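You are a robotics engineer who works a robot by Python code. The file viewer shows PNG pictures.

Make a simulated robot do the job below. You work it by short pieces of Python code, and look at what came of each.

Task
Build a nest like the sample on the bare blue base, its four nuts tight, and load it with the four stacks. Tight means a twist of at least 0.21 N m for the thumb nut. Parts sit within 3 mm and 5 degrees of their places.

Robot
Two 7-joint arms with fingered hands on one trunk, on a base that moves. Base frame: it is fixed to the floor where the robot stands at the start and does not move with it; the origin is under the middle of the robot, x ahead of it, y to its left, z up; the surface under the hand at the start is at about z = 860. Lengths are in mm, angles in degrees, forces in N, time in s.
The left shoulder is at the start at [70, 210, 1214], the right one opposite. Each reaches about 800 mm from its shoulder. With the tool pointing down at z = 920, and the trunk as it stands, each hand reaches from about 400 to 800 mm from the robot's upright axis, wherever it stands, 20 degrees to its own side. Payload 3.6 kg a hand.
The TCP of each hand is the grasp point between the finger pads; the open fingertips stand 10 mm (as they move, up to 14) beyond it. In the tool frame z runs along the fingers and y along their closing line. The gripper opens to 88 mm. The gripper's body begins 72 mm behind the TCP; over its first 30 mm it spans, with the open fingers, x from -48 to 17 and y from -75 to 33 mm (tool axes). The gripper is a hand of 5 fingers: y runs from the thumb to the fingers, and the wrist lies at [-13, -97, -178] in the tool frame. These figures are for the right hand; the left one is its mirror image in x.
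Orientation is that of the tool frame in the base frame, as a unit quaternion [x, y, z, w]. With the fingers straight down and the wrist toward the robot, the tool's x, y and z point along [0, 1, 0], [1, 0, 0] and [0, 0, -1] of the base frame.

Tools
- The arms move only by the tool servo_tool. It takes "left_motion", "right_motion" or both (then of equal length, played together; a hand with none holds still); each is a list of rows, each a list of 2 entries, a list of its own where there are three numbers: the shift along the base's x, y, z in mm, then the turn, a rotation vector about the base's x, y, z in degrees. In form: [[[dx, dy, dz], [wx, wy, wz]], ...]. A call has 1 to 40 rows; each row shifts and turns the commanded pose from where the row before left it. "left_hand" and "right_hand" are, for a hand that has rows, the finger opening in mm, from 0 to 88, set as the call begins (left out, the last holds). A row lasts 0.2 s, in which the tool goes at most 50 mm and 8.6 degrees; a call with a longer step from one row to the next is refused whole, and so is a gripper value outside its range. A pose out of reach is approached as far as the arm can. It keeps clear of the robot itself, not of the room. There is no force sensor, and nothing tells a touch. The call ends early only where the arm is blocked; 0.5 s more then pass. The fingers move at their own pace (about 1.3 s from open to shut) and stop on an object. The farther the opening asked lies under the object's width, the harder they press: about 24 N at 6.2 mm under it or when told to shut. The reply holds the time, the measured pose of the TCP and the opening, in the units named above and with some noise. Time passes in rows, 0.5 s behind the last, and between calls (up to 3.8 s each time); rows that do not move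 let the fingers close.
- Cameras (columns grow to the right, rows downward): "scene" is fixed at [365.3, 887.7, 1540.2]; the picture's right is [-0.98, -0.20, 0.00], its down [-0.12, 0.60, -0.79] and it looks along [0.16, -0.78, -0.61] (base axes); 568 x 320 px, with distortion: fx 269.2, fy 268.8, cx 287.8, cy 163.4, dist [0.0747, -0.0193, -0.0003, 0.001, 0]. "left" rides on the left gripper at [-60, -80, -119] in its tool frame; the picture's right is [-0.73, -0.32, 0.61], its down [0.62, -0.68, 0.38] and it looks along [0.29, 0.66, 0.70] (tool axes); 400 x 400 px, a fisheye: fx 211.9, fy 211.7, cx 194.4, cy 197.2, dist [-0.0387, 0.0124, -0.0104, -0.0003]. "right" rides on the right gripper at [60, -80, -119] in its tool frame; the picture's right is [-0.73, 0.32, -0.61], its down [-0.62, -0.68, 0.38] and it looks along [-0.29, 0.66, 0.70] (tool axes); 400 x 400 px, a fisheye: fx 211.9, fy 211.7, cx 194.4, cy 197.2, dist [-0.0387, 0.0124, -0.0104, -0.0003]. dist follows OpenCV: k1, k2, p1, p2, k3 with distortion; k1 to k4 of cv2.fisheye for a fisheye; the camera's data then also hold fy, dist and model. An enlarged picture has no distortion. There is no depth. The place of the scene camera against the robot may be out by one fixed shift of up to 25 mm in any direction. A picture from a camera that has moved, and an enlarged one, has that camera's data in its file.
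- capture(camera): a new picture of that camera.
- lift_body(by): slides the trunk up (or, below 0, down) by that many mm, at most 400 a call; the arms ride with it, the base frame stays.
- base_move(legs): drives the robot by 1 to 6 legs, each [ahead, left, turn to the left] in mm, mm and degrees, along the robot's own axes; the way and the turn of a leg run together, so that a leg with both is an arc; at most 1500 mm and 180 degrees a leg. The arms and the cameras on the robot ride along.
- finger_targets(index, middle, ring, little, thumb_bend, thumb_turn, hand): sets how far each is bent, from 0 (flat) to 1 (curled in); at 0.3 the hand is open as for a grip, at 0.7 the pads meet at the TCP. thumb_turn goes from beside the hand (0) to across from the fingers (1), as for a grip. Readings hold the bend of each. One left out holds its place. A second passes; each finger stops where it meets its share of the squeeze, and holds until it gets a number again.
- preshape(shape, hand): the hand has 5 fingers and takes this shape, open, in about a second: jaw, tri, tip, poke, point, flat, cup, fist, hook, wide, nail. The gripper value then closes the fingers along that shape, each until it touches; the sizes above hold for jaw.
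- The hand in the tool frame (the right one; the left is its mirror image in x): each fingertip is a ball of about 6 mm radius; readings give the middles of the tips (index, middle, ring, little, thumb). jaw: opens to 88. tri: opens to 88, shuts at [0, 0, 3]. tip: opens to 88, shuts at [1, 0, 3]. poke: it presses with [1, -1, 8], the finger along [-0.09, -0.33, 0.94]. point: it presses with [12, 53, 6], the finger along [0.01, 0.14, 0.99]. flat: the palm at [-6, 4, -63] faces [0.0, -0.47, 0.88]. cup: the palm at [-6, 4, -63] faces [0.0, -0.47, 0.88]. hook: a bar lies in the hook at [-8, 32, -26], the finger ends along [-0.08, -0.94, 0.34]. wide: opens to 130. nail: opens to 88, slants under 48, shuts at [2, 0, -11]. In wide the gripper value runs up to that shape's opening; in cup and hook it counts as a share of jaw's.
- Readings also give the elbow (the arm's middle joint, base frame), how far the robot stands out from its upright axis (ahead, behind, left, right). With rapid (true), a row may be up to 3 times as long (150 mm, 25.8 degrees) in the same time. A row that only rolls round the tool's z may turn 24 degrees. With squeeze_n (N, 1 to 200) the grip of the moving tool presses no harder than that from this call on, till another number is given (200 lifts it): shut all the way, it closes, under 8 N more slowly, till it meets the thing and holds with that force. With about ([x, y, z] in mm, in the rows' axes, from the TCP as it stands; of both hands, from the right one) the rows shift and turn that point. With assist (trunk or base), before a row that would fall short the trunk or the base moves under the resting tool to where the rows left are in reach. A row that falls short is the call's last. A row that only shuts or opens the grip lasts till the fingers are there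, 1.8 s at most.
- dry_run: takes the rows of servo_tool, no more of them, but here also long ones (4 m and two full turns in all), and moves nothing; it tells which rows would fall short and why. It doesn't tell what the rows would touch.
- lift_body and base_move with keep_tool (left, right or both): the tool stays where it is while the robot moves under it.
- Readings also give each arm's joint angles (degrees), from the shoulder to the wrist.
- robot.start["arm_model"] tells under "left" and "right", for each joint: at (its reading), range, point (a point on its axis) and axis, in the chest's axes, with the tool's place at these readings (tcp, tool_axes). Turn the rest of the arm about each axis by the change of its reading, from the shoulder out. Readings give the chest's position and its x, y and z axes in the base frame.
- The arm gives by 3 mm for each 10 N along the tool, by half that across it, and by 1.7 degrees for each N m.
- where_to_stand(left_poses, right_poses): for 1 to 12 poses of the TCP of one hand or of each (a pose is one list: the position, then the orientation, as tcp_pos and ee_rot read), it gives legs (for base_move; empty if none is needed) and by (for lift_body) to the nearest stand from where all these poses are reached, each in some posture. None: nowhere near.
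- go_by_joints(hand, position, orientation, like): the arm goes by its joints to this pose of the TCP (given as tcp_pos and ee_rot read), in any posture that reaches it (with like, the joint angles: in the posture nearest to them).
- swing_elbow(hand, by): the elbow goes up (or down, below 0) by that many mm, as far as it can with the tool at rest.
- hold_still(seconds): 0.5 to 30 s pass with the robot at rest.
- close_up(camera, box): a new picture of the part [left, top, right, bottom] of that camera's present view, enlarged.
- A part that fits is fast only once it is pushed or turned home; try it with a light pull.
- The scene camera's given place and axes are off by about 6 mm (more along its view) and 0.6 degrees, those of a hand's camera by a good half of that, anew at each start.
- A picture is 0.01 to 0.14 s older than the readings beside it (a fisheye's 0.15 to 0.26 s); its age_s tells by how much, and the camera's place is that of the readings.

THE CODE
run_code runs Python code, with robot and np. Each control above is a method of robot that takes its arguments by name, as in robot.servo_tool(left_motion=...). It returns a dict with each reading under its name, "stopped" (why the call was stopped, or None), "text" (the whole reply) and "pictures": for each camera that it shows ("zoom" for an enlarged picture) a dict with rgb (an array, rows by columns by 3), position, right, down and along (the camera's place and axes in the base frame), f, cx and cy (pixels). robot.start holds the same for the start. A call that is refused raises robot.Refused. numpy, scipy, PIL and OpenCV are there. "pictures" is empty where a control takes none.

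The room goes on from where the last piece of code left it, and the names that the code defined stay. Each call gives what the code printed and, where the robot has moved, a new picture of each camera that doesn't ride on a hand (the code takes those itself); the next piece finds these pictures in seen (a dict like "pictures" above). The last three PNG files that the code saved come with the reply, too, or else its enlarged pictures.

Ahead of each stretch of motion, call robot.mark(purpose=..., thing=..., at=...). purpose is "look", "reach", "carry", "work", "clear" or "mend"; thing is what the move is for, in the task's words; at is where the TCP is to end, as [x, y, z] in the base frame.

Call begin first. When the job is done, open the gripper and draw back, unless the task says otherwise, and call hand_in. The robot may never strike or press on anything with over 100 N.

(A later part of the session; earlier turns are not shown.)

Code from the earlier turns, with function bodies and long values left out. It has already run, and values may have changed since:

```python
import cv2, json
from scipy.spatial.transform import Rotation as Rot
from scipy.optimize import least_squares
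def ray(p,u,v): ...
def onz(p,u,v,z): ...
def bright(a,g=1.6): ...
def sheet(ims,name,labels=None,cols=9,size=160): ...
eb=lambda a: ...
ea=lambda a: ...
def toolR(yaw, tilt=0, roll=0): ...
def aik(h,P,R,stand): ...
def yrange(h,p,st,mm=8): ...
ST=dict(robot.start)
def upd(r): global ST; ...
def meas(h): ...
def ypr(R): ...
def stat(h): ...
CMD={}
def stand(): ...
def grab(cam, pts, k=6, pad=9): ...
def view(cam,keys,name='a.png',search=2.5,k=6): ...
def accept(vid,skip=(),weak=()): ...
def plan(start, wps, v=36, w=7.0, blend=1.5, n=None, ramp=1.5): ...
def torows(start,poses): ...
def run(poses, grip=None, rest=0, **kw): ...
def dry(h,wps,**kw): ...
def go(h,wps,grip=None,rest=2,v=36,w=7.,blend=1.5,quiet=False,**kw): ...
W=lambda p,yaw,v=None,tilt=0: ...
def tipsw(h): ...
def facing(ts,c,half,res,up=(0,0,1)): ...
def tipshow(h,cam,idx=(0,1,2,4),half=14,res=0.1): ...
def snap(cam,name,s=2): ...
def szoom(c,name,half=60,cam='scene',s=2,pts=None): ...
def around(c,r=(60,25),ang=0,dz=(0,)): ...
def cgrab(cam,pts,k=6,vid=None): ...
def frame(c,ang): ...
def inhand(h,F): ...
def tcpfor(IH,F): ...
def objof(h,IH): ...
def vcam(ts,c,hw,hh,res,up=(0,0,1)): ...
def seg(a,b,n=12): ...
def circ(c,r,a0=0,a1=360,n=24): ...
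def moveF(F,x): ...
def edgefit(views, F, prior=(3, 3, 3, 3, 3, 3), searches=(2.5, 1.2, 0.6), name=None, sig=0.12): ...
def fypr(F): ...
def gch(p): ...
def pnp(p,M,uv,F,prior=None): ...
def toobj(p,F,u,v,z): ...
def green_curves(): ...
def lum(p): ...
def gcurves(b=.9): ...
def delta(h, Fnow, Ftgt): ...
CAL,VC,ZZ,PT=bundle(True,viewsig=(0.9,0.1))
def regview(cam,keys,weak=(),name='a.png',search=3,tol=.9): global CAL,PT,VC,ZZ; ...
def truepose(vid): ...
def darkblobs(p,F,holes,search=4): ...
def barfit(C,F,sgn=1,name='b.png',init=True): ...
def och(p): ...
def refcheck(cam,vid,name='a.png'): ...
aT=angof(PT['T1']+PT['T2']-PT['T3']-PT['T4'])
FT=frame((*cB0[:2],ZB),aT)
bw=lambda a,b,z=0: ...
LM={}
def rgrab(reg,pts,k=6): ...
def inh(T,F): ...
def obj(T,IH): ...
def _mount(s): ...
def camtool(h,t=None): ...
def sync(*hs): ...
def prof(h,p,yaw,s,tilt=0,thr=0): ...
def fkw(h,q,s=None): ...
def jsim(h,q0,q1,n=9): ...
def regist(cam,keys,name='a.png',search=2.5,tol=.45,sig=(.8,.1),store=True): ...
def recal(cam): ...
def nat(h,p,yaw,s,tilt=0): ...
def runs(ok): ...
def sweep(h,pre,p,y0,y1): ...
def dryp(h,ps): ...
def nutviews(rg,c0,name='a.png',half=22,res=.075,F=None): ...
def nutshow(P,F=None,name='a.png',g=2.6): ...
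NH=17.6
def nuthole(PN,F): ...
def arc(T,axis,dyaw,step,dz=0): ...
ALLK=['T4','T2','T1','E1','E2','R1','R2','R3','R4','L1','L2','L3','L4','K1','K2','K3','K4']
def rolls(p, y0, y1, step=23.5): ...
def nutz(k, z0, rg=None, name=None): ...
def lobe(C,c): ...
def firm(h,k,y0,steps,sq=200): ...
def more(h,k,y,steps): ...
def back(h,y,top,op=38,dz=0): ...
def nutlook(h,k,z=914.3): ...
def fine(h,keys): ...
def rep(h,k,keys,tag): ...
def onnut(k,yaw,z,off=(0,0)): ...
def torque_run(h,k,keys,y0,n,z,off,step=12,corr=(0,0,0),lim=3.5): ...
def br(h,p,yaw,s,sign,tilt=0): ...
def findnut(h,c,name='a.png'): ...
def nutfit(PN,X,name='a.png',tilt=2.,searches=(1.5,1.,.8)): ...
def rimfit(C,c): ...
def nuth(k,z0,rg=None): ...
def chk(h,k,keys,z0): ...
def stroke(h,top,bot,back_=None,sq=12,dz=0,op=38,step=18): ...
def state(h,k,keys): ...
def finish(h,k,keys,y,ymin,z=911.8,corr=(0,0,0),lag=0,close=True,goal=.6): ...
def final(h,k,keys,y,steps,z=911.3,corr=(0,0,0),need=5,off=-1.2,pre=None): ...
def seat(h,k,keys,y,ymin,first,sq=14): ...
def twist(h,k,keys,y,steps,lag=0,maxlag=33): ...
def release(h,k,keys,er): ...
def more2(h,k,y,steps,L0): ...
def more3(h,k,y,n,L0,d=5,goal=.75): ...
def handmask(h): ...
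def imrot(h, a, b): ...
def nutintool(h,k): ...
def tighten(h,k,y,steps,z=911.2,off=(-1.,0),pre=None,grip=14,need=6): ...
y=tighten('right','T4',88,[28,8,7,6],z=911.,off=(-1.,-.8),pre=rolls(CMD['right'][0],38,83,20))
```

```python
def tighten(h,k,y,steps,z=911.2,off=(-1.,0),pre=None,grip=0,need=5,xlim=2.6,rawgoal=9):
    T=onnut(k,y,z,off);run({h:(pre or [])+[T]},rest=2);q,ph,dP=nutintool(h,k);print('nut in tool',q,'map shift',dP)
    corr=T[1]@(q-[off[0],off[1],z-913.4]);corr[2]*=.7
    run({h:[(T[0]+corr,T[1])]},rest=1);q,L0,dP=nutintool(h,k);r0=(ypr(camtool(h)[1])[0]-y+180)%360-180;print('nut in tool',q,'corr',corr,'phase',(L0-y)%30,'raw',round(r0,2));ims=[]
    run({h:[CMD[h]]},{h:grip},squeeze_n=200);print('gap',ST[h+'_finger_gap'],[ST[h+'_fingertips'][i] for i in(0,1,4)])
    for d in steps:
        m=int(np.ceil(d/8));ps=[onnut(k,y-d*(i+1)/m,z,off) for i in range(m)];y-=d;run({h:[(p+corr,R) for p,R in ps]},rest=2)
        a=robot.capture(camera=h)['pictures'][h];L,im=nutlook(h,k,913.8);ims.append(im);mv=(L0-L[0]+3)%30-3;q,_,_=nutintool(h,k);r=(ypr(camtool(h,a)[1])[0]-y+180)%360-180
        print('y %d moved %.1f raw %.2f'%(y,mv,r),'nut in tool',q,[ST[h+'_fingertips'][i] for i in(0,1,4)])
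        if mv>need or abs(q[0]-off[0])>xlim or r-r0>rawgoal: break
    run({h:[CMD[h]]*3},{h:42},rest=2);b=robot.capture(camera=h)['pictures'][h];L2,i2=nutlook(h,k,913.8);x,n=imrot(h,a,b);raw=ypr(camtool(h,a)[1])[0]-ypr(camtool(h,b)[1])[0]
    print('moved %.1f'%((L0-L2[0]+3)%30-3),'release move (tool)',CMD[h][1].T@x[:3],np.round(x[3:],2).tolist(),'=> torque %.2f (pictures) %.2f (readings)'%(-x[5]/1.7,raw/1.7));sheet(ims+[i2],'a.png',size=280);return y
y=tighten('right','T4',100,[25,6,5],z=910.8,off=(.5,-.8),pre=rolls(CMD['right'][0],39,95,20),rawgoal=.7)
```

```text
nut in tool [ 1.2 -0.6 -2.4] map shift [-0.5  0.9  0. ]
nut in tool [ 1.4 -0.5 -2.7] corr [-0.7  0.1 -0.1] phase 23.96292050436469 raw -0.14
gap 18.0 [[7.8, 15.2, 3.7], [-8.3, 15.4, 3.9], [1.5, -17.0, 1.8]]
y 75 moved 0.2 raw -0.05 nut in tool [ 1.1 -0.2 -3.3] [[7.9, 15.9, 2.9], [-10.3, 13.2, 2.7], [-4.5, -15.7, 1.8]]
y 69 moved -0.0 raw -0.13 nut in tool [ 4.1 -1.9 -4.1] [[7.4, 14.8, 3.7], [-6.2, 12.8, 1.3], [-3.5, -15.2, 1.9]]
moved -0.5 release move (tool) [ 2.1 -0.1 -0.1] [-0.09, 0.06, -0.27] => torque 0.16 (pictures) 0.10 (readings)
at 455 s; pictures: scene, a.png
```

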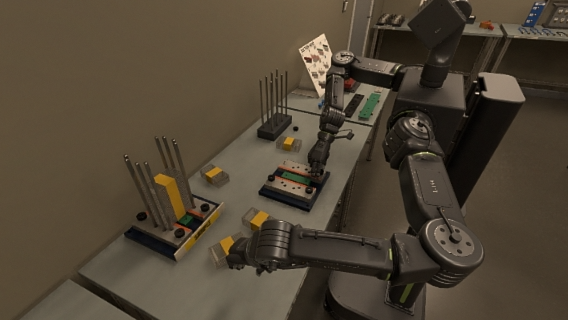

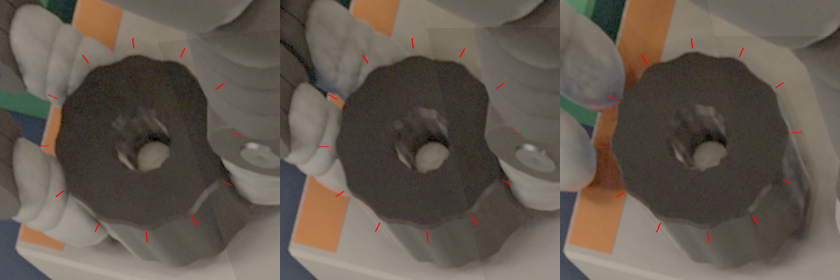

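```python
robot.mark(purpose='reach',thing='thumb nut',at=[546,-268,872])
sync('right');p=CMD['right'][0];pN=PT['N3'].copy();yN=-3
wp=[W(p+[0,0,45],66,20),W((460,-170,955),15),W((pN[0]-35,pN[1]+2,925),yN),W((pN[0]-14,pN[1]+1,910),yN,15)]
d=dry('right',wp+[W((*pN[:2],900),yN),W((*pN[:2],871),yN)])
if 'fall short' not in d['text']:
    go('right',wp,rest=3,grip=39);sync('right');P=findnut('right',pN);print(P,pN,CMD['right'][0]);snap('right','b.png');z=szoom(CMD['right'][0]+[20,0,50],'c.png',110,s=2.4)
```

```text
18 every row is in reach
right fingertips at the last pose, as now bent (base frame): [[572.0, -261.0, 867.0], [571.0, -276.0, 867.0], [537.0, -288.0, 916.0], [536.0, -298.0, 922.0], [517.0, -266.0, 868.0]]
right t 459.4 tcp [ 530.3 -266.6  908.7] ypr [-3.1  0.1 -0.1] cmd [ 531.3 -267.3  910. ] [-3. -0.  0.] gap 40.1 q [94.2, 55.1, -111.6, 111.0, 51.3, -49.7, 62.8] elb [204.9, -439.1, 1178.7]
[ 545.6 -267.1  875.4] [ 545.3 -268.3  875.4] [ 530.7 -266.7  908.4]
at 459 s; pictures: scene, a.png, b.png, c.png
```

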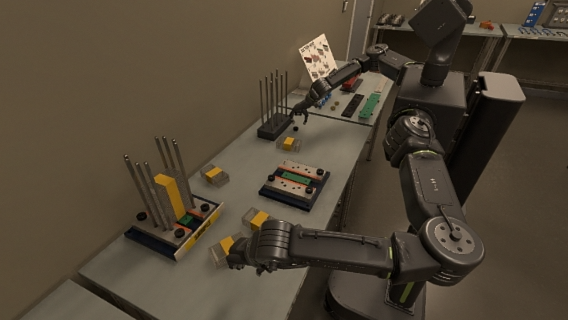

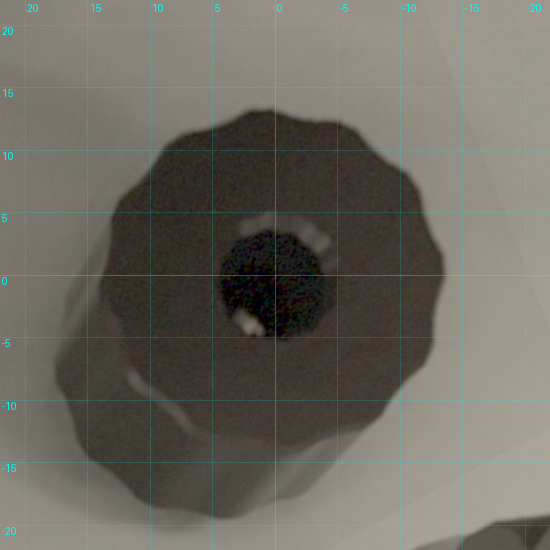

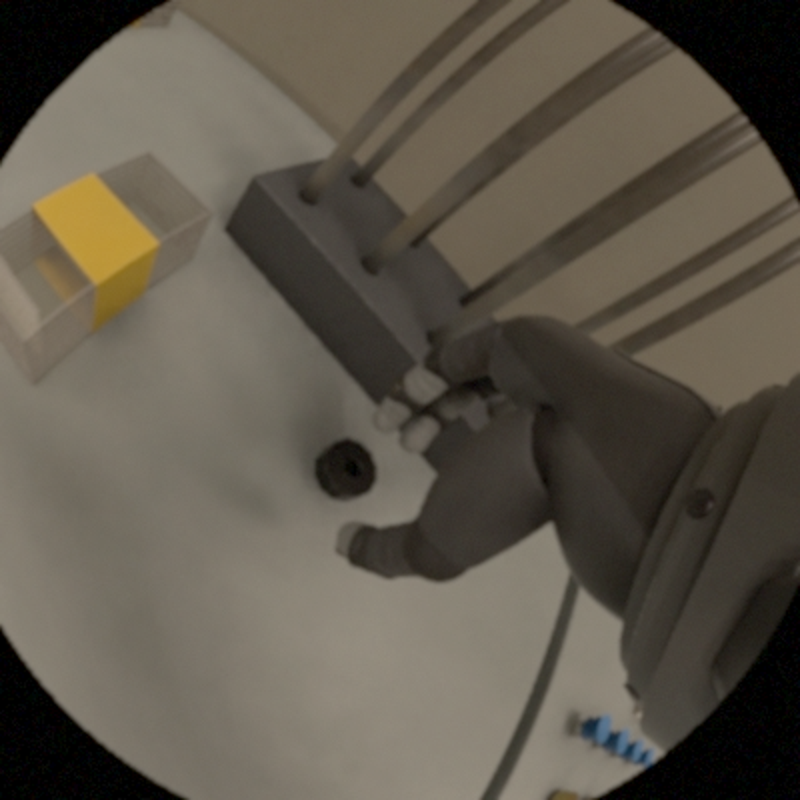

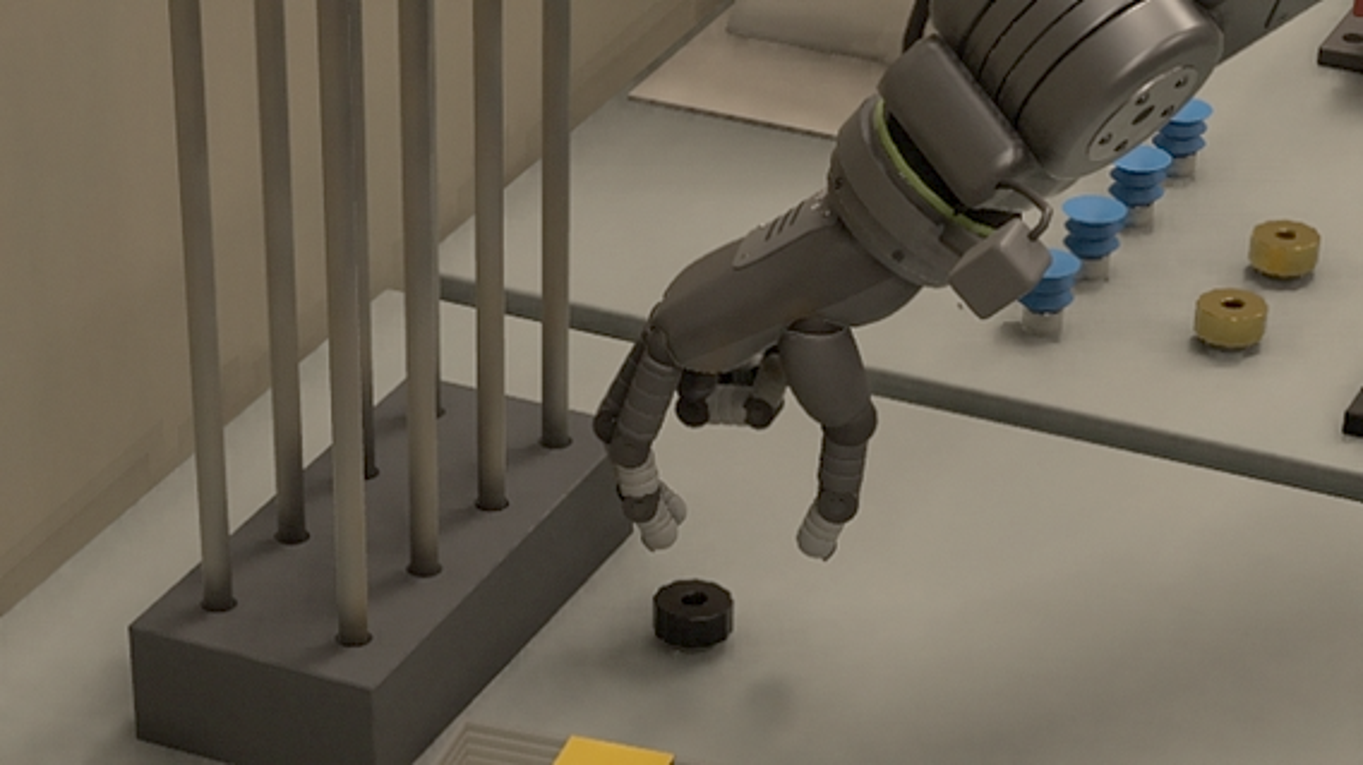

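```python
ZSIDE=z;TSIDE=camtool('right')
def intool(z,T,u,v,s,x):
    o,d=ray(z,u/s-.3,v/s-.3);o=T[1].T@(o-T[0]);d=T[1].T@d;return o+d*(x-o[0])/d[0]
for nm,(u,v,x) in dict(midPIP=(594,422,-7),idxPIP=(610,445,7),idxDIP=(621,505,7),tip=(660,550,7),knuck=(645,330,5),back1=(685,268,-12),back2=(750,232,-12),back3=(826,192,-13),fl1=(838,135,-13),fl2=(880,97,-13),w1=(890,65,-13),w2=(932,35,-13),flb=(945,285,-13),thumb=(875,420,0),palm=(740,368,0)).items(): print(nm,intool(z,TSIDE,u,v,2.4,x))
zc=z
hc=[onz(zc,u/2.4,v/2.4,902.8) for u,v in[(373,687),(131,624),(218,604),(354,638),(424,570),(491,505),(555,441),(292,538)]]
print(np.array(hc));print('face distance',(hc[0]-P)@ea(aT))
```

```text
midPIP [ -7.   51.9 -26.4]
idxPIP [  7.   42.9 -26.2]
idxDIP [ 7.  38.9 -4.3]
tip [ 7.  25.1 10.9]
knuck [  5.   32.2 -68.3]
back1 [-12.   23.1 -83.5]
back2 [-12.    1.9 -98.7]
back3 [ -13.   -22.2 -114.8]
fl1 [ -13.   -25.2 -134.4]
fl2 [ -13.   -37.9 -148.4]
w1 [ -13.   -40.5 -159.2]
w2 [ -13.   -53.1 -170.2]
flb [-13.  -62.5 -87.5]
thumb [  0.  -44.4 -43.5]
palm [  0.    1.2 -56.3]
[[ 627.6 -145.9  902.8]
 [ 713.5 -168.   902.8]
 [ 689.4 -186.2  902.8]
 [ 640.7 -174.2  902.8]
 [ 628.5 -221.8  902.8]
 [ 616.1 -270.   902.8]
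 [ 603.9 -319.9  902.8]
 [ 676.7 -233.9  902.8]]
face distance 49.55502936394949
at 459 s; pictures: none, as the robot has not moved
```

```python
yN=35;pg=np.array([P[0]-.4,P[1]+.1,872.])-.8*eb(yN)
go('right',[W(pg+[-3,0,27],yN,8),W(pg,yN,11)],rest=1,blend=1)
run({'right':[CMD['right']]},{'right':0},squeeze_n=12);print(ST['right_fingertips'])
pT=LM['T2'][0];pc=np.array([*pT[:2],913.]);robot.mark(purpose='carry',thing='thumb nut',at=[534,59,914])
for top,bot in((125,-45),(120,-40),(110,-35)):
    wp=[W(pg+[-4,0,28],yN,14),W(pg+[-45,25,75],yN+8),W((pT[0]-15,pT[1]-35,955),top-18),W((*pT[:2],pT[2]+12+5),top,12)]
    t=dryp('right',wp+[(pc,toolR(top))]+rolls(pc,top,bot,21)+rolls(pc,bot,top,21));print(top,bot,t)
    if 'short' not in t: break
run({'right':[CMD['right']]*2+plan(CMD['right'],wp,36,8)},rest=4);stat('right');print(ST['right_fingertips'])
rg=regist('right',[k for k in ALLK if k not in('T1','T4','T2')],name='b.png');T=rg['tool'];c0=T[0]+T[1]@[1,-1,-4];PN=nutviews(rg,c0);X,e=nuthole(PN,frame(c0,0));print(X,e,pT,T[1].T@(X-T[0]));nutshow(PN,frame(X,0))
```

```text
right t 461.6 tcp [ 545.6 -268.4  873.2] ypr [35.   0.1  0.3] cmd [ 545.7 -267.7  872. ] [35. -0.  0.] gap 40.1 q [91.7, 52.0, -114.8, 93.2, 99.6, -30.0, -14.6] elb [218.3, -431.0, 1166.3]
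[[8.3, 16.2, 4.4], [-6.7, 14.5, 3.1], [-21.0, -6.2, -48.2], [-30.2, -6.8, -52.9], [-0.4, -18.8, 1.9]]
125 -45 every row is in reach
right t 468.0 tcp [534.8  59.4 927.1] ypr [125.    0.1  -0.1] cmd [534.5  59.4 925.9] [125.  -0.   0.] gap 17.9 q [85.8, -1.2, -97.2, 58.1, 127.8, -76.6, -86.6] elb [376.8, -202.5, 1147.9]
[[6.9, 14.9, 3.9], [-8.3, 13.9, 2.8], [-20.6, -3.5, -54.4], [-31.4, -5.2, -58.8], [0.0, -18.6, 3.4]]
reg right [-1.16, -0.62, -0.81, -0.08, -0.11, -0.05] {'E2': 0.24, 'R1': 0.13, 'R2': 0.15, 'R3': 0.12, 'R4': 0.14, 'L3': 0.02, 'L4': 0.07, 'K2': 0.17, 'K4': 0.15}
[533.2  57.  928.7] [0.4 0.4] [534.5  59.4 908.9] [ 1.  -1.4 -2.1]
at 468 s; pictures: scene, b.png, a.png
```

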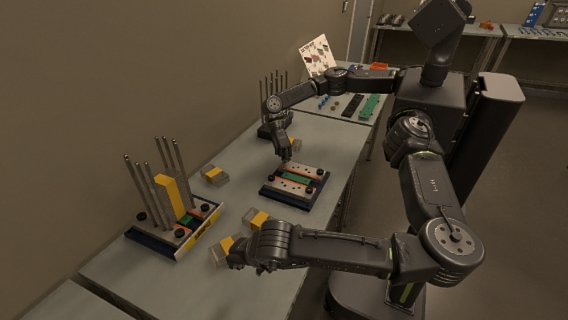

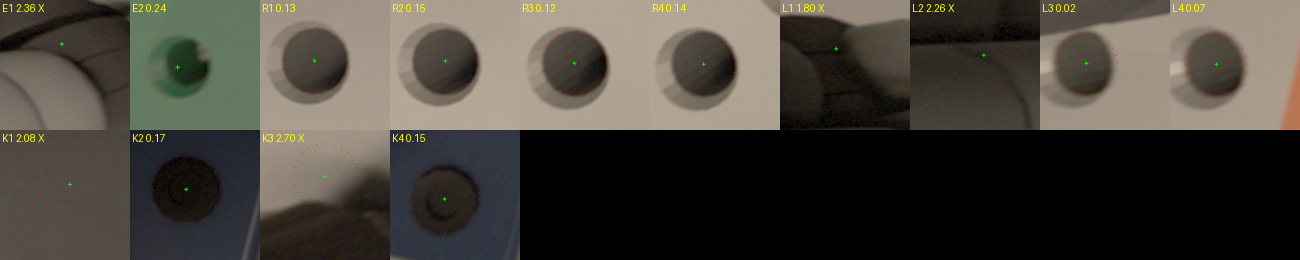

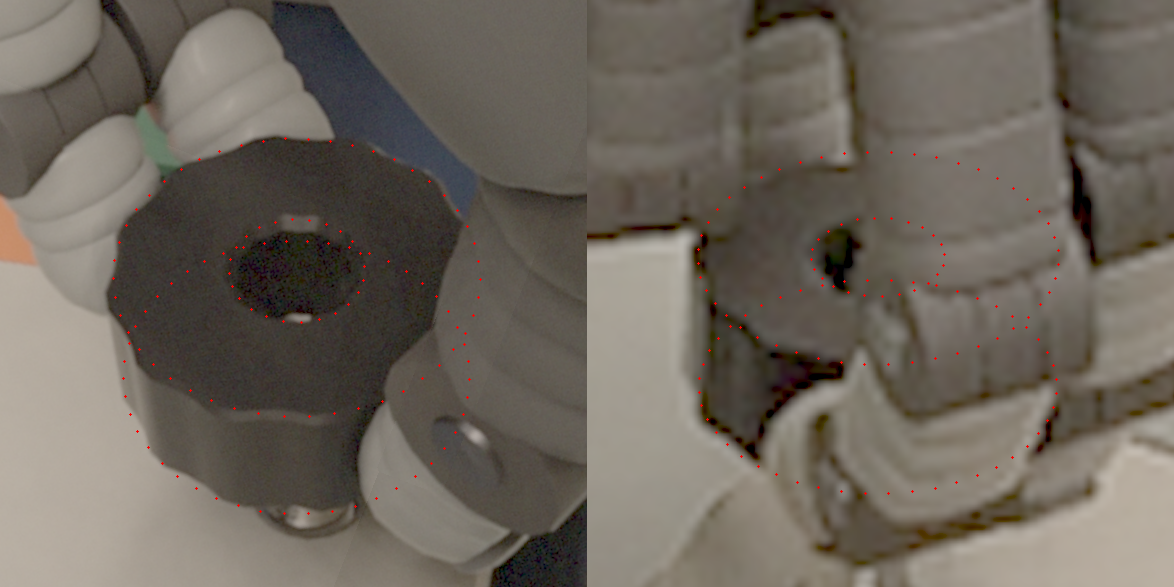

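```python
Xn=np.array([533.4,57.1,928.5]);CMD['right']=T;IH=inh(T,frame(Xn,0));t1=tcpfor(IH,frame(pT+[0,0,NH+1.2],0));t2=tcpfor(IH,frame((*pT[:2],917.8),0))
K2S=['E2','R1','R2','R3','R4','L3','L4','K2','K4']
go('right',[(t1[0],t1[1],2.)],rest=2,blend=.5)
rg=regist('right',K2S,name=None);Fn=obj(rg['tool'],IH);print(Fn[0]);CMD['right']=rg['tool'];t1=tcpfor(IH,frame(pT+[0,0,NH+.3],0))
go('right',[(t1[0],t1[1],1.5),(t2[0],t2[1],2.6)],rest=3,blend=.5)
rg=regist('right',K2S,name=None);Fn=obj(rg['tool'],IH);b=nuth('T2',918.8,rg);print(rg['tool'][0],Fn[0],b[:3]);nutshow(nutviews(rg,Fn[0]),frame((*pT[:2],b[0]),0))
```

```text
right t 468.9 tcp [535.9  62.  926.1] ypr [125.    0.2  -0.2] cmd [534.3  61.  925.8] [124.9   0.1  -0.3] gap 18.7 q [85.6, -1.8, -97.1, 57.1, 127.7, -76.8, -86.9] elb [378.5, -200.7, 1145.9]
reg right [-2.17, -1.57, 0.01, -0.12, -0.1, -0.04] {'E2': 0.19, 'R1': 0.19, 'R2': 0.19, 'R3': 0.21, 'R4': 0.18, 'L3': 0.04, 'L4': 0.05, 'K2': 0.2, 'K4': 0.15}
[535.   59.2 927.9]
right t 470.6 tcp [535.3  61.1 916.2] ypr [125.    0.2  -0.2] cmd [534.3  61.  916. ] [124.9   0.1  -0.3] gap 18.8 q [84.6, -1.7, -97.3, 57.2, 127.1, -76.2, -87.2] elb [372.3, -198.8, 1142.0]
reg right [-1.36, -1.55, 0.75, -0.03, -0.11, -0.04] {'E2': 0.14, 'R1': 0.18, 'R2': 0.19, 'R3': 0.24, 'R4': 0.22, 'L3': 0.08, 'L4': 0.03, 'K2': 0.27, 'K4': 0.24}
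[533.9  61.3 916.6] [534.1  59.6 918.4] (918.9, 0.34, 7.2)
at 471 s; pictures: scene, a.png
```

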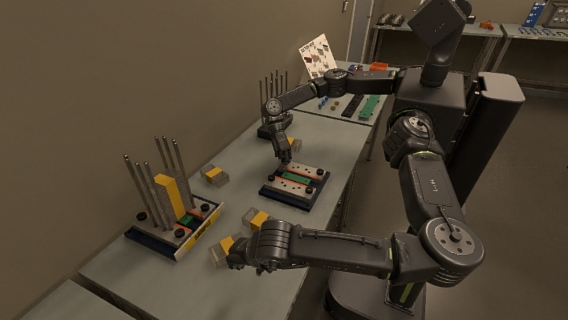

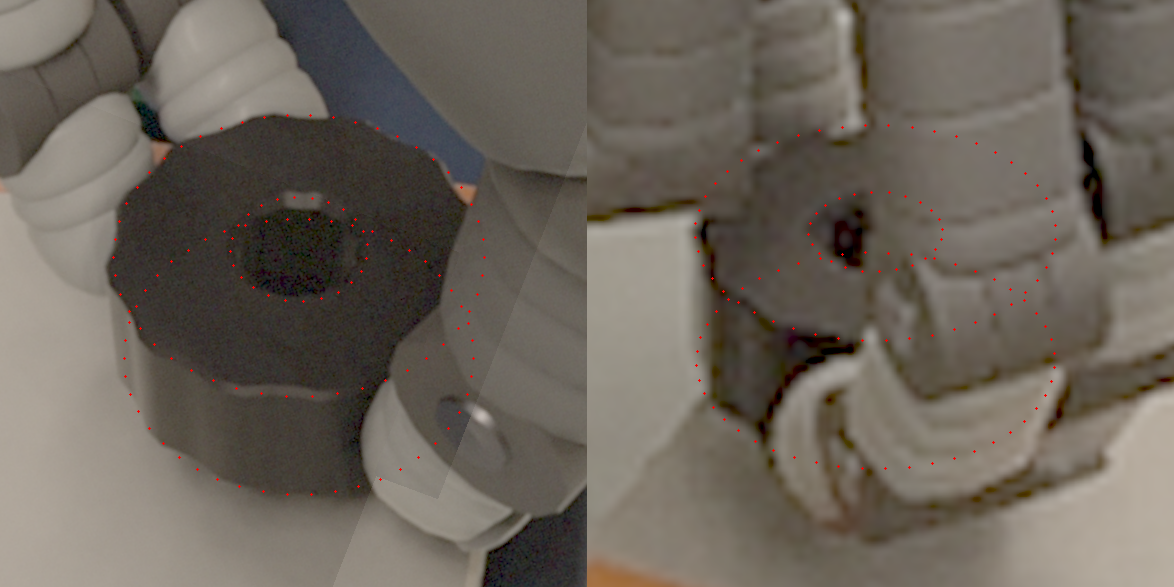

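```python
import inspect
rg=fine('right',K2S);print(rg['tool'][0],ypr(rg['tool'][1]),CMD['right'][0],ypr(CMD['right'][1]),pT,K2S)
b=nuth('T2',918.9,rg);a=nuth('T2',918.9);print(b[:3],a[:3]);sheet([b[3],a[3]],'a.png',size=360)
snap('scene','b.png');snap('right','c.png');stat('right');print(ST['right_fingertips'])
```

```text
[533.7  61.  917.3] [124.8  -0.1  -0.3] [534.3  61.  916. ] [124.9   0.1  -0.3] [534.5  59.4 908.9] ['E2', 'R1', 'R2', 'R3', 'R4', 'L3', 'L4', 'K2', 'K4']
(919.39, 0.43, 7.1) (918.36, 0.2, 8.5)
right t 470.6 tcp [535.3  61.1 916.2] ypr [125.    0.2  -0.2] cmd [534.3  61.  916. ] [124.9   0.1  -0.3] gap 18.8 q [84.6, -1.7, -97.3, 57.2, 127.1, -76.2, -87.2] elb [372.3, -198.8, 1142.0]
[[6.9, 14.9, 3.9], [-8.3, 13.9, 2.8], [-20.6, -3.5, -54.4], [-31.4, -5.2, -58.8], [0.0, -18.8, 1.9]]
at 471 s; pictures: a.png, b.png, c.png
```

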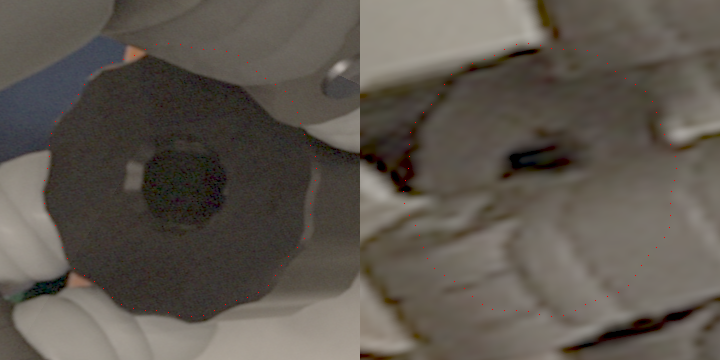

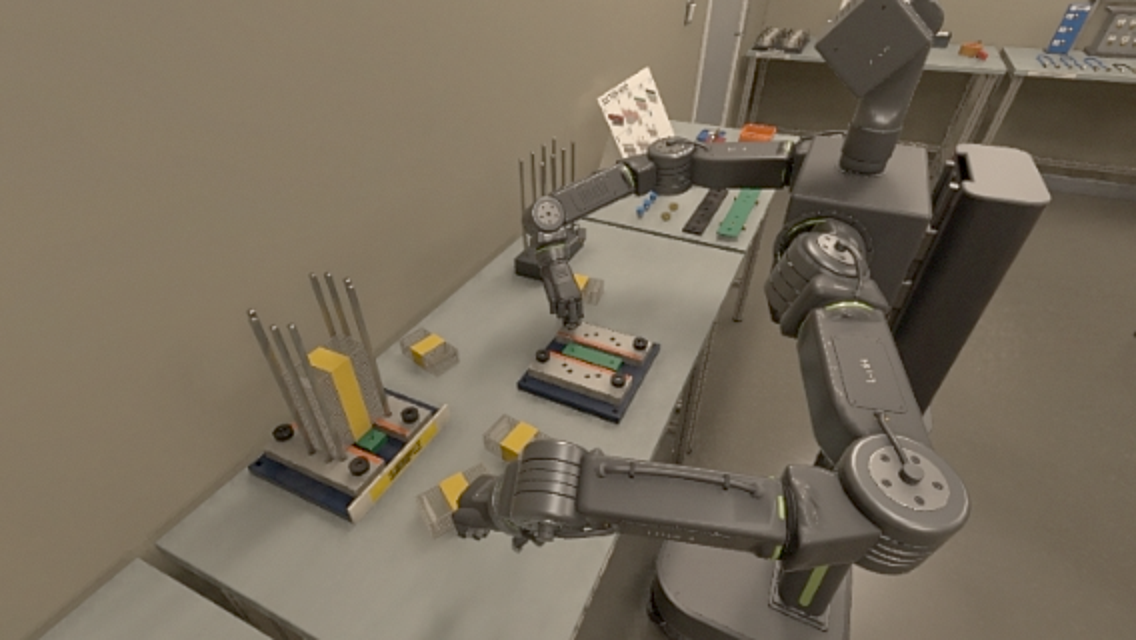

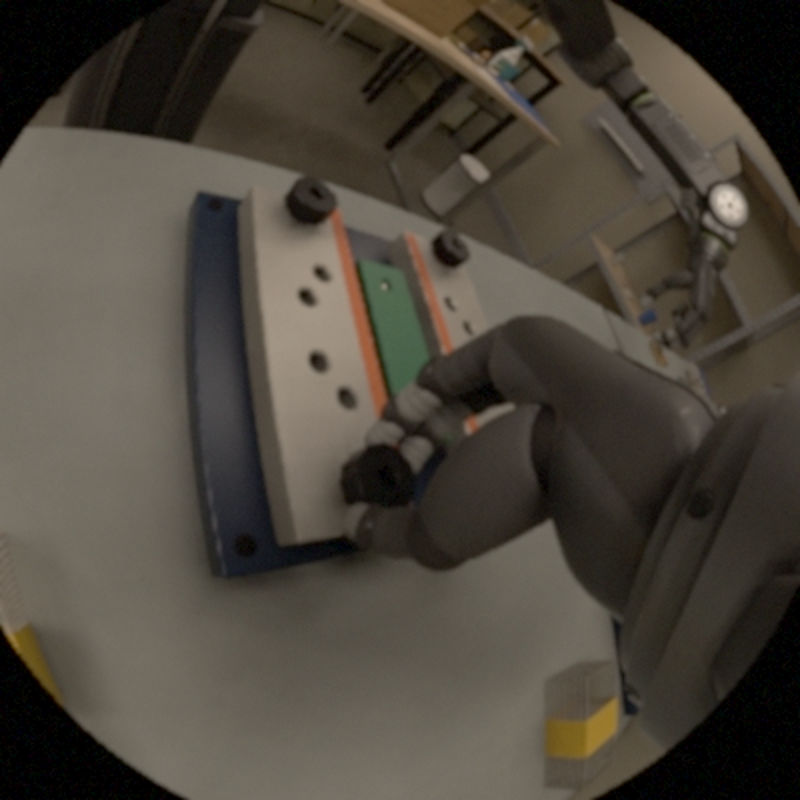

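```python
CMD['right']=(np.array([rg['tool'][0][0]+.2,rg['tool'][0][1],CMD['right'][0][2]]),CMD['right'][1])
ps=arc(CMD['right'],pT,-165,8.5,-.5);print(dryp('right',ps))
robot.mark(purpose='work',thing='thumb nut',at=[float(x) for x in ps[-1][0]])
run({'right':ps},rest=2);stat('right');print(ST['right_fingertips'])
rg=fine('right',ALLK and [k for k in ALLK if k[0]!='T']);print(rg['tool'][0],rg['n'])
b=nuth('T2',918.4,rg);a=nuth('T2',918.4);print(b[:3],a[:3]);sheet([b[3],a[3]],'a.png',size=360);snap('right','c.png')
```

```text
every row is in reach
right t 475.5 tcp [536.3  58.7 916.2] ypr [-40.2   0.3   0. ] cmd [535.4  58.  915.5] [-40.1   0.1  -0.3] gap 18.5 q [105.0, -14.1, -119.0, 86.9, 76.1, -80.8, 130.1] elb [370.8, -132.6, 1234.3]
[[6.5, 13.5, 3.7], [-8.3, 13.9, 2.8], [-20.6, -3.5, -54.4], [-31.4, -5.2, -58.8], [-1.4, -19.1, 2.1]]
[535.8  58.1 916.3] 8
(917.82, 0.12, 23.7) (917.67, 0.08, 22.8)
at 476 s; pictures: scene, a.png, c.png
```

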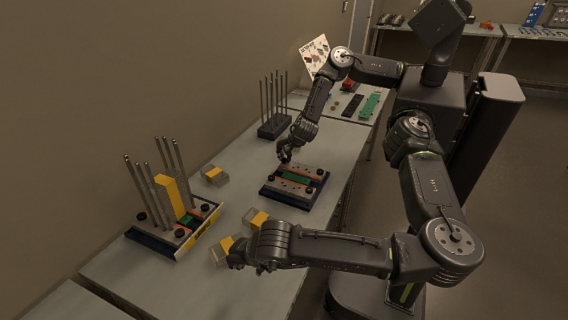

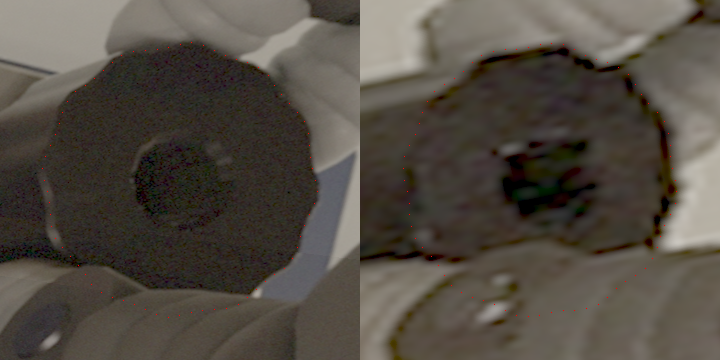

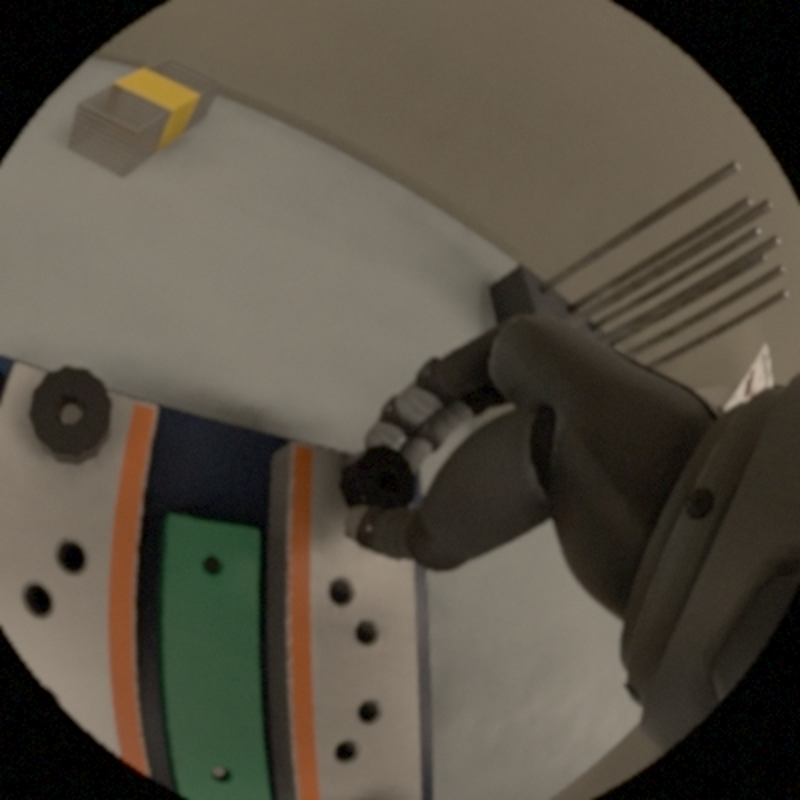

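```python
print(stand());print(robot.start['arm_model']['right']);print({k:v for k,v in ST.items() if k not in('text','pictures')})
```

```text
(56.5, 60.6, np.float64(-13.815298963995046), 1174.1)
{'at': [6.44, 121.87, 18.05, 116.13, 109.12, -64.44, 35.22], 'range': [[-66.0, 170.0], [-23.0, 147.0], [-147.0, 147.0], [2.0, 144.0], [-164.0, 164.0], [-81.0, 81.0], [-172.0, 172.0]], 'point': [[67.5, -141.9, 0.3], [67.5, -209.9, 0.4], [62.0, -288.0, 48.6], [75.6, -465.6, 172.1], [164.7, -437.1, 200.0], [332.6, -334.0, 220.0], [365.8, -333.9, 176.1]], 'axis': [[0.0, -1.0, 0.0003], [-0.9934, 0.0, -0.1143], [-0.0603, -0.8491, 0.5248], [-0.4001, 0.5022, 0.7666], [0.8476, 0.521, 0.1011], [0.4605, -0.8166, 0.348], [0.6037, 0.0007, -0.7972]], 'slides': [False, False, False, False, False, False, False], 'tcp': [429.9, -321.2, 42.4], 'tool_axes': [[-0.0008, 1.0, 0.0002], [1.0, 0.0008, 0.0024], [0.0024, 0.0002, -1.0]]}
{'stopped': None, 'time': 475.5, 'left_tcp_pos': [520.8, 547.1, 958.8], 'left_ee_rot': [0.844, 0.536, 0.0, -0.001], 'left_finger_gap': 43.0, 'left_shape': 'tri', 'left_bend': [0.51, 0.51, 0.95, 0.96, 0.5, 1.0], 'left_fingertips': [[-8.1, 26.5, 2.8], [6.2, 27.5, 2.9], [21.1, -5.7, -47.0], [31.4, -7.0, -51.7], [-0.7, -27.9, 2.4]], 'left_joint angles': [107.5, 114.8, -105.3, 96.6, 102.2, -59.6, -33.8], 'left_elbow': [149.2, 553.0, 1134.5], 'right_tcp_pos': [536.3, 58.7, 916.2], 'right_ee_rot': [0.907, 0.421, 0.001, 0.002], 'right_finger_gap': 18.5, 'right_shape': 'tri', 'right_bend': [0.62, 0.63, 1.0, 1.0, 0.6, 1.0], 'right_fingertips': [[6.5, 13.5, 3.7], [-8.3, 13.9, 2.8], [-20.6, -3.5, -54.4], [-31.4, -5.2, -58.8], [-1.4, -19.1, 2.1]], 'right_joint angles': [105.0, -14.1, -119.0, 86.9, 76.1, -80.8, 130.1], 'right_elbow': [370.8, -132.6, 1234.3], 'trunk travel left (down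, up)': [-709.0, 231.0], 'robot x, y, heading': [50.6, 60.0, -13.9], 'stands out': [510.0, 267.0, 669.0, 272.0], 'chest position': [56.5, 60.6, 1174.1], 'chest axes': [[0.9711, -0.2388, -0.002], [0.2388, 0.9711, -0.0025], [0.0026, 0.0019, 1.0]], 'arm_model': {'left': {'at': [113.0, 54.37, -93.93, 119.8, 75.1, -80.89, 66.98], 'range': [[-66.0, 170.0], [-23.0, 147.0], [-147.0, 147.0], [2.0, 144.0], [-164.0, 164.0], [-81.0, 81.0], [-172.0, 172.0]], 'point': [[67.5, 142.8, 0.2], [67.5, 210.7, 0.2], [116.8, 285.5, 21.2], [254.3, 443.2, 77.7], [316.7, 370.7, 97.3], [396.8, 190.8, 118.7], [430.1, 190.8, 74.9]], 'axis': [[0.0, -1.0, 0.0003], [-0.3927, 0.0003, 0.9197], [-0.5357, -0.8129, -0.2285], [0.3405, 0.0396, -0.9394], [-0.4044, 0.9082, -0.1082], [-0.7328, -0.3925, -0.5558], [-0.6044, 0.0002, 0.7967]], 'slides': [False, False, False, False, False, False, False], 'tcp': [494.3, 178.1, -58.8], 'tool_axes': [[-0.0012, 1.0, -0.0011], [1.0, 0.0012, 0.0032], [0.0032, -0.0011, -1.0]]}, 'right': {'at': [6.44, 121.87, 18.05, 116.13, 109.12, -64.44, 35.22], 'range': [[-66.0, 170.0], [-23.0, 147.0], [-147.0, 147.0], [2.0, 144.0], [-164.0, 164.0], [-81.0, 81.0], [-172.0, 172.0]], 'point': [[67.5, -141.9, 0.3], [67.5, -209.9, 0.4], [62.0, -288.0, 48.6], [75.6, -465.6, 172.1], [164.7, -437.1, 200.0], [332.6, -334.0, 220.0], [365.8, -333.9, 176.1]], 'axis': [[0.0, -1.0, 0.0003], [-0.9934, 0.0, -0.1143], [-0.0603, -0.8491, 0.5248], [-0.4001, 0.5022, 0.7666], [0.8476, 0.521, 0.1011], [0.4605, -0.8166, 0.348], [0.6037, 0.0007, -0.7972]], 'slides': [False, False, False, False, False, False, False], 'tcp': [429.9, -321.2, 42.4], 'tool_axes': [[-0.0008, 1.0, 0.0002], [1.0, 0.0008, 0.0024], [0.0024, 0.0002, -1.0]]}}, "left joints allow a turn about the tool's z of": [40.0, -80.0], "right joints allow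 a turn about the tool's z of": [10.0, -90.0]}
at 476 s; pictures: none, as the robot has not moved
```

```python
s=stand()
ys=list(range(120,-300,-20));print('yaw   ',' '.join('%4d'%y for y in ys))
for k in('T2','T4'):
  for dz in(0,60,120,200):
    s2=(*s[:3],s[3]+dz);print(k,'%3d'%dz,' '.join('%4d'%max(-9,br('left',[*LM[k][0][:2],912],y,s2,-1)[0]) for y in ys))
RH={'F1':(640.7,-174.2),'F2':(628.5,-221.8),'F3':(616.1,-270),'F4':(603.9,-319.9),'B1':(689.4,-186.2),'B2':(676.7,-233.9),'B3':(664.3,-283),'B4':(652,-332)}
ys=list(range(80,-101,-15));print('yaw          ',' '.join('%4d'%y for y in ys))
for tilt in(0,20):
 for dz in(100,229):
  s2=(*s[:3],s[3]+dz)
  for k,p in [('F1',RH['F1']),('F4',RH['F4']),('B1',RH['B1']),('B4',RH['B4'])]+[(k,LM[k][0][:2]) for k in('R1','R4','L1','L4')]:
    print(k,'t%2d dz%3d  '%(tilt,dz),' '.join('%4d'%max(-9,min(br('right',[*p,z],y,s2,-1,tilt)[0] for z in(1125,1190))) for y in ys))
print({k:LM[k][0] for k in LM if k[0] in 'RL'})
```

```text
yaw     120  100   80   60   40   20    0  -20  -40  -60  -80 -100 -120 -140 -160 -180 -200 -220 -240 -260 -280
T2   0   -4    0    3    5    7    9   12   17   19   24   31   36   29   18    9    2   -1   -3   -4    0    3
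T2  60   -3   -2    2    5    7    8   11   19   24   28   35   38   31   21   12    5    0    0   -3   -2    2
T2 120   -2   -2    1    5    7    7   11   21   30   35   42   42   33   24   14    6    1    0   -2   -2    1
T2 200   -4   -1    2    5    7    9   14   25   39   47   51   45   35   24   13    5    0    0   -4   -1    2
T4   0    9    9    6    0   -4   -9   -9   -9   -9   -9   -9    5   12   19   21   16   11   10    9    9    6
T4  60    8    8    7    5    2   -1   -9   -9   -9   -9    4   11   17   23   23   18   14   10    8    8    7
T4 120    9    6    6    4    1   -4    2    5    5    8   13   18   24   30   24   19   15   11    9    6    6
T4 200    8    6    4    1   -1    4   18   19   20   22   26   31   37   34   27   21   15   11    8    6    4
yaw             80   65   50   35   20    5  -10  -25  -40  -55  -70  -85 -100
F1 t 0 dz100      1   15   25   32   31   29   25   20   15    9    3   -3   -9
F4 t 0 dz100     -9    5   17   25   29   29   25   21   15   10    6    1   -4
B1 t 0 dz100     -9   -9   11   26   30   29   26   20   15    9    0   -9   -9
B4 t 0 dz100     -9   -9    4   20   28   30   27   23   17   12    6    0   -5
R1 t 0 dz100     34   37   36   33   27   22   16   11    5   -1   -7   -9   -9
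R4 t 0 dz100     33   28   24   22   22   19   14    8    0   -7   -9   -9   -9
L1 t 0 dz100     19   20   20   18   14    9    4   -1   -7   -9   -9   -9   -9
L4 t 0 dz100     21   21   20   16   12    6    1   -3   -8   -9   -9   -9   -9
F1 t 0 dz229     11   25   35   38   38   33   28   22   17   12    7    2   -6
F4 t 0 dz229      0   15   26   35   38   37   32   25   19   14   10    5    0
B1 t 0 dz229     -9   -9   11   25   37   36   31   25   19   14    7   -9   -9
B4 t 0 dz229     -9   -9    4   20   34   38   35   29   22   17   11    6    2
R1 t 0 dz229     36   37   35   32   26   19   13    7    3    0   -5   -8   -9
R4 t 0 dz229     33   28   24   22   20   13    8    4    0   -2   -6   -8   -9
L1 t 0 dz229     18   20   20   18   14    8    2   -3   -8   -9   -9   -9   -9
L4 t 0 dz229     21   21   19   16   10    4   -1   -6   -9   -9   -9   -9   -9
F1 t20 dz100      2   20   36   46   43   36   25   17   10    5    0   -9   -9
F4 t20 dz100     -9    5   22   36   44   41   32   21   12    6    1   -4   -6
B1 t20 dz100     -9    5   29   45   46   39   30   20   13    7    0   -9   -9
B4 t20 dz100     -9   -9   14   32   45   44   35   25   16    9    2   -3   -5
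R1 t20 dz100     41   32   25   21   20   16    9    2   -5   -9   -9   -9   -9
R4 t20 dz100     26   18   12   10   10   11    2   -8   -9   -9   -9   -9   -9
L1 t20 dz100     29   31   29   24   16    7    0   -8   -9   -9   -9   -9   -9
L4 t20 dz100     31   31   27   19   10    2   -5   -9   -9   -9   -9   -9   -9
F1 t20 dz229      2   26   42   53   48   38   26   15    9    5    0   -6   -9
F4 t20 dz229     -9    9   27   43   52   44   37   23   13    7    2   -1   -5
B1 t20 dz229     -9   -9   20   43   53   44   31   21   13    7    0   -9   -9
B4 t20 dz229     -9   -9    5   30   52   53   41   28   18   11    5    0   -9
R1 t20 dz229     43   34   27   23   17    9    2   -4   -8   -9   -9   -9   -9
R4 t20 dz229     28   20   15   12    8    0   -4   -9   -9   -9   -9   -9   -9
L1 t20 dz229     28   30   29   24   14    4   -4   -9   -9   -9   -9   -9   -9
L4 t20 dz229     31   31   28   18    6   -2   -9   -9   -9   -9   -9   -9   -9
{'R1': array([496.9,  76.1, 896.2]), 'R2': array([478.2,  69.5, 896.2]), 'R3': array([445.3,  77.9, 896.2]), 'R4': array([432. ,  92.6, 896.2]), 'L1': array([520.6, 169.2, 896.2]), 'L2': array([507.3, 183.9, 896.2]), 'L3': array([474.3, 192.3, 896.2]), 'L4': array([455.6, 185.7, 896.2])}
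at 476 s; pictures: none, as the robot has not moved
```

```python
p=CMD['right'][0]
wps=[W(p+[0,0,30],-40,18),W([520,-40,1000],-20),W([505,-225,1060],10)]
ps=[CMD['right']]*2+plan(CMD['right'],wps);print(len(ps),dryp('right',ps))
robot.mark(purpose='clear',thing='thumb nut',at=[505,-225,1060])
run({'right':ps},{'right':38},rest=0);stat('right')
robot.mark(purpose='reach',thing='thumb nut',at=[534.5,59.4,913])
r=upd(robot.lift_body(by=130));print(r['stopped']);sync();stat('left');stat('right');print(stand())
a=nuth('T2',917.7);print(a[:3])
s=stand();print(br('left',[534.5,59.4,913],60,s,-1))
wps=[W([520,300,1060],10),W([534.5,59.4,975],60),W([534.5,59.4,945],60,15)]
print(dry('left',wps)['text'][-300:])
```

```text
14 every row is in reach
right t 479.9 tcp [ 506.7 -223.4 1061.6] ypr [9.8 0.1 0.1] cmd [ 505. -225. 1060.] [10. -0.  0.] gap 37.3 q [124.9, 54.4, -119.3, 118.1, 82.3, -51.6, 44.2] elb [181.0, -431.6, 1276.7]
None
left t 482.1 tcp [ 521.   546.7 1088.3] ypr [-25.2  -0.1   0.1] cmd [ 520.7  545.4 1089.1] [-25.3  -0.2  -0. ] gap 43.0 q [108.0, 114.6, -105.9, 96.1, 102.3, -59.6, -34.1] elb [147.9, 548.0, 1264.0]
right t 482.1 tcp [ 505.6 -223.3 1190.5] ypr [ 9.7  0.1 -0.1] cmd [ 505.9 -224.6 1191.9] [9.8 0.1 0. ] gap 37.3 q [125.9, 54.1, -120.7, 118.1, 82.5, -50.9, 44.4] elb [179.6, -428.2, 1409.6]
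(55.8, 59.5, np.float64(-13.809735175444525), 1303.7)
(917.65, 0.06, 24.7)
(np.float64(5.830168579494185), array([  95.6,    3.2, -140.4,   92.3,   82.3,  -75.2,  165.2]), array([ 470.5,  173.3, 1312.2]))
18 every row is in reach
left fingertips at the last pose, as now bent (base frame): [[555.0, 79.0, 942.0], [542.0, 87.0, 942.0], [513.0, 65.0, 992.0], [504.0, 69.0, 997.0], [520.0, 36.0, 943.0]]
every row is in reach
left fingertips at the last pose, as now bent (base frame): [[555.0, 79.0, 942.0], [542.0, 87.0, 942.0], [513.0, 65.0, 992.0], [504.0, 69.0, 997.0], [520.0, 36.0, 943.0]]
at 482 s; pictures: scene, 1983_zoom.png
```

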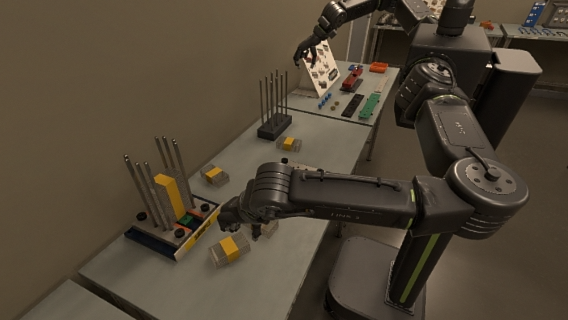

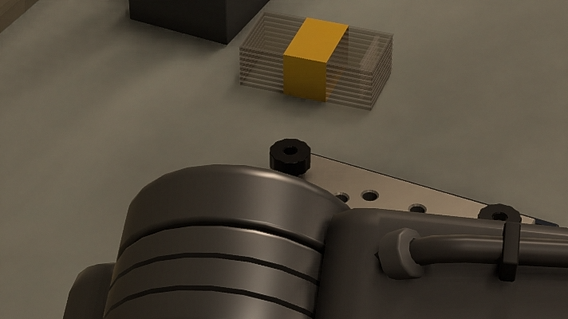

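```python
wps=[W([525,280,1050],15),W([534.5,59.4,975],60),W([534.5,59.4,935],60,18)]
go('left',wps,grip=38,rest=3)
NK=[k for k in ALLK if k[0]!='T'];rg=fine('left',NK);print(rg['tool'][0],ypr(rg['tool'][1]),rg['n'],camtool('left')[0])
b=nuth('T2',917.7,rg);print(b[:3]);snap('left','c.png');print(ST['left_fingertips'])
p=np.array([534.5,59.4,913]);print(dryp('left',[(p,toolR(60))]+rolls(p,60,-175,18)))
```

```text
left t 487.2 tcp [532.   60.4 934.8] ypr [60.1  0.2  0.2] cmd [534.5  59.4 935. ] [60. -0.  0.] gap 38.1 q [98.4, 6.4, -137.7, 97.0, 81.8, -78.4, 165.5] elb [473.2, 187.2, 1327.4]
[532.5  60.2 936.4] [60.2 -0.  -0.1] 9 [531.5  61.  934.7]
(918.9, 0.24, 24.9)
[[-7.6, 24.7, 3.4], [7.3, 25.1, 3.1], [20.7, -6.0, -45.9], [31.4, -7.0, -51.7], [0.8, -25.5, 2.1]]
left hand would fall short: row 10 (row 10: joint 3 at its end (1 is at the shoulder); short by 0.0 mm and 4.0 degrees; another posture of the arm reaches the last pose; with assist the robot looks for a place from which the rows
at 487 s; pictures: scene, c.png
```

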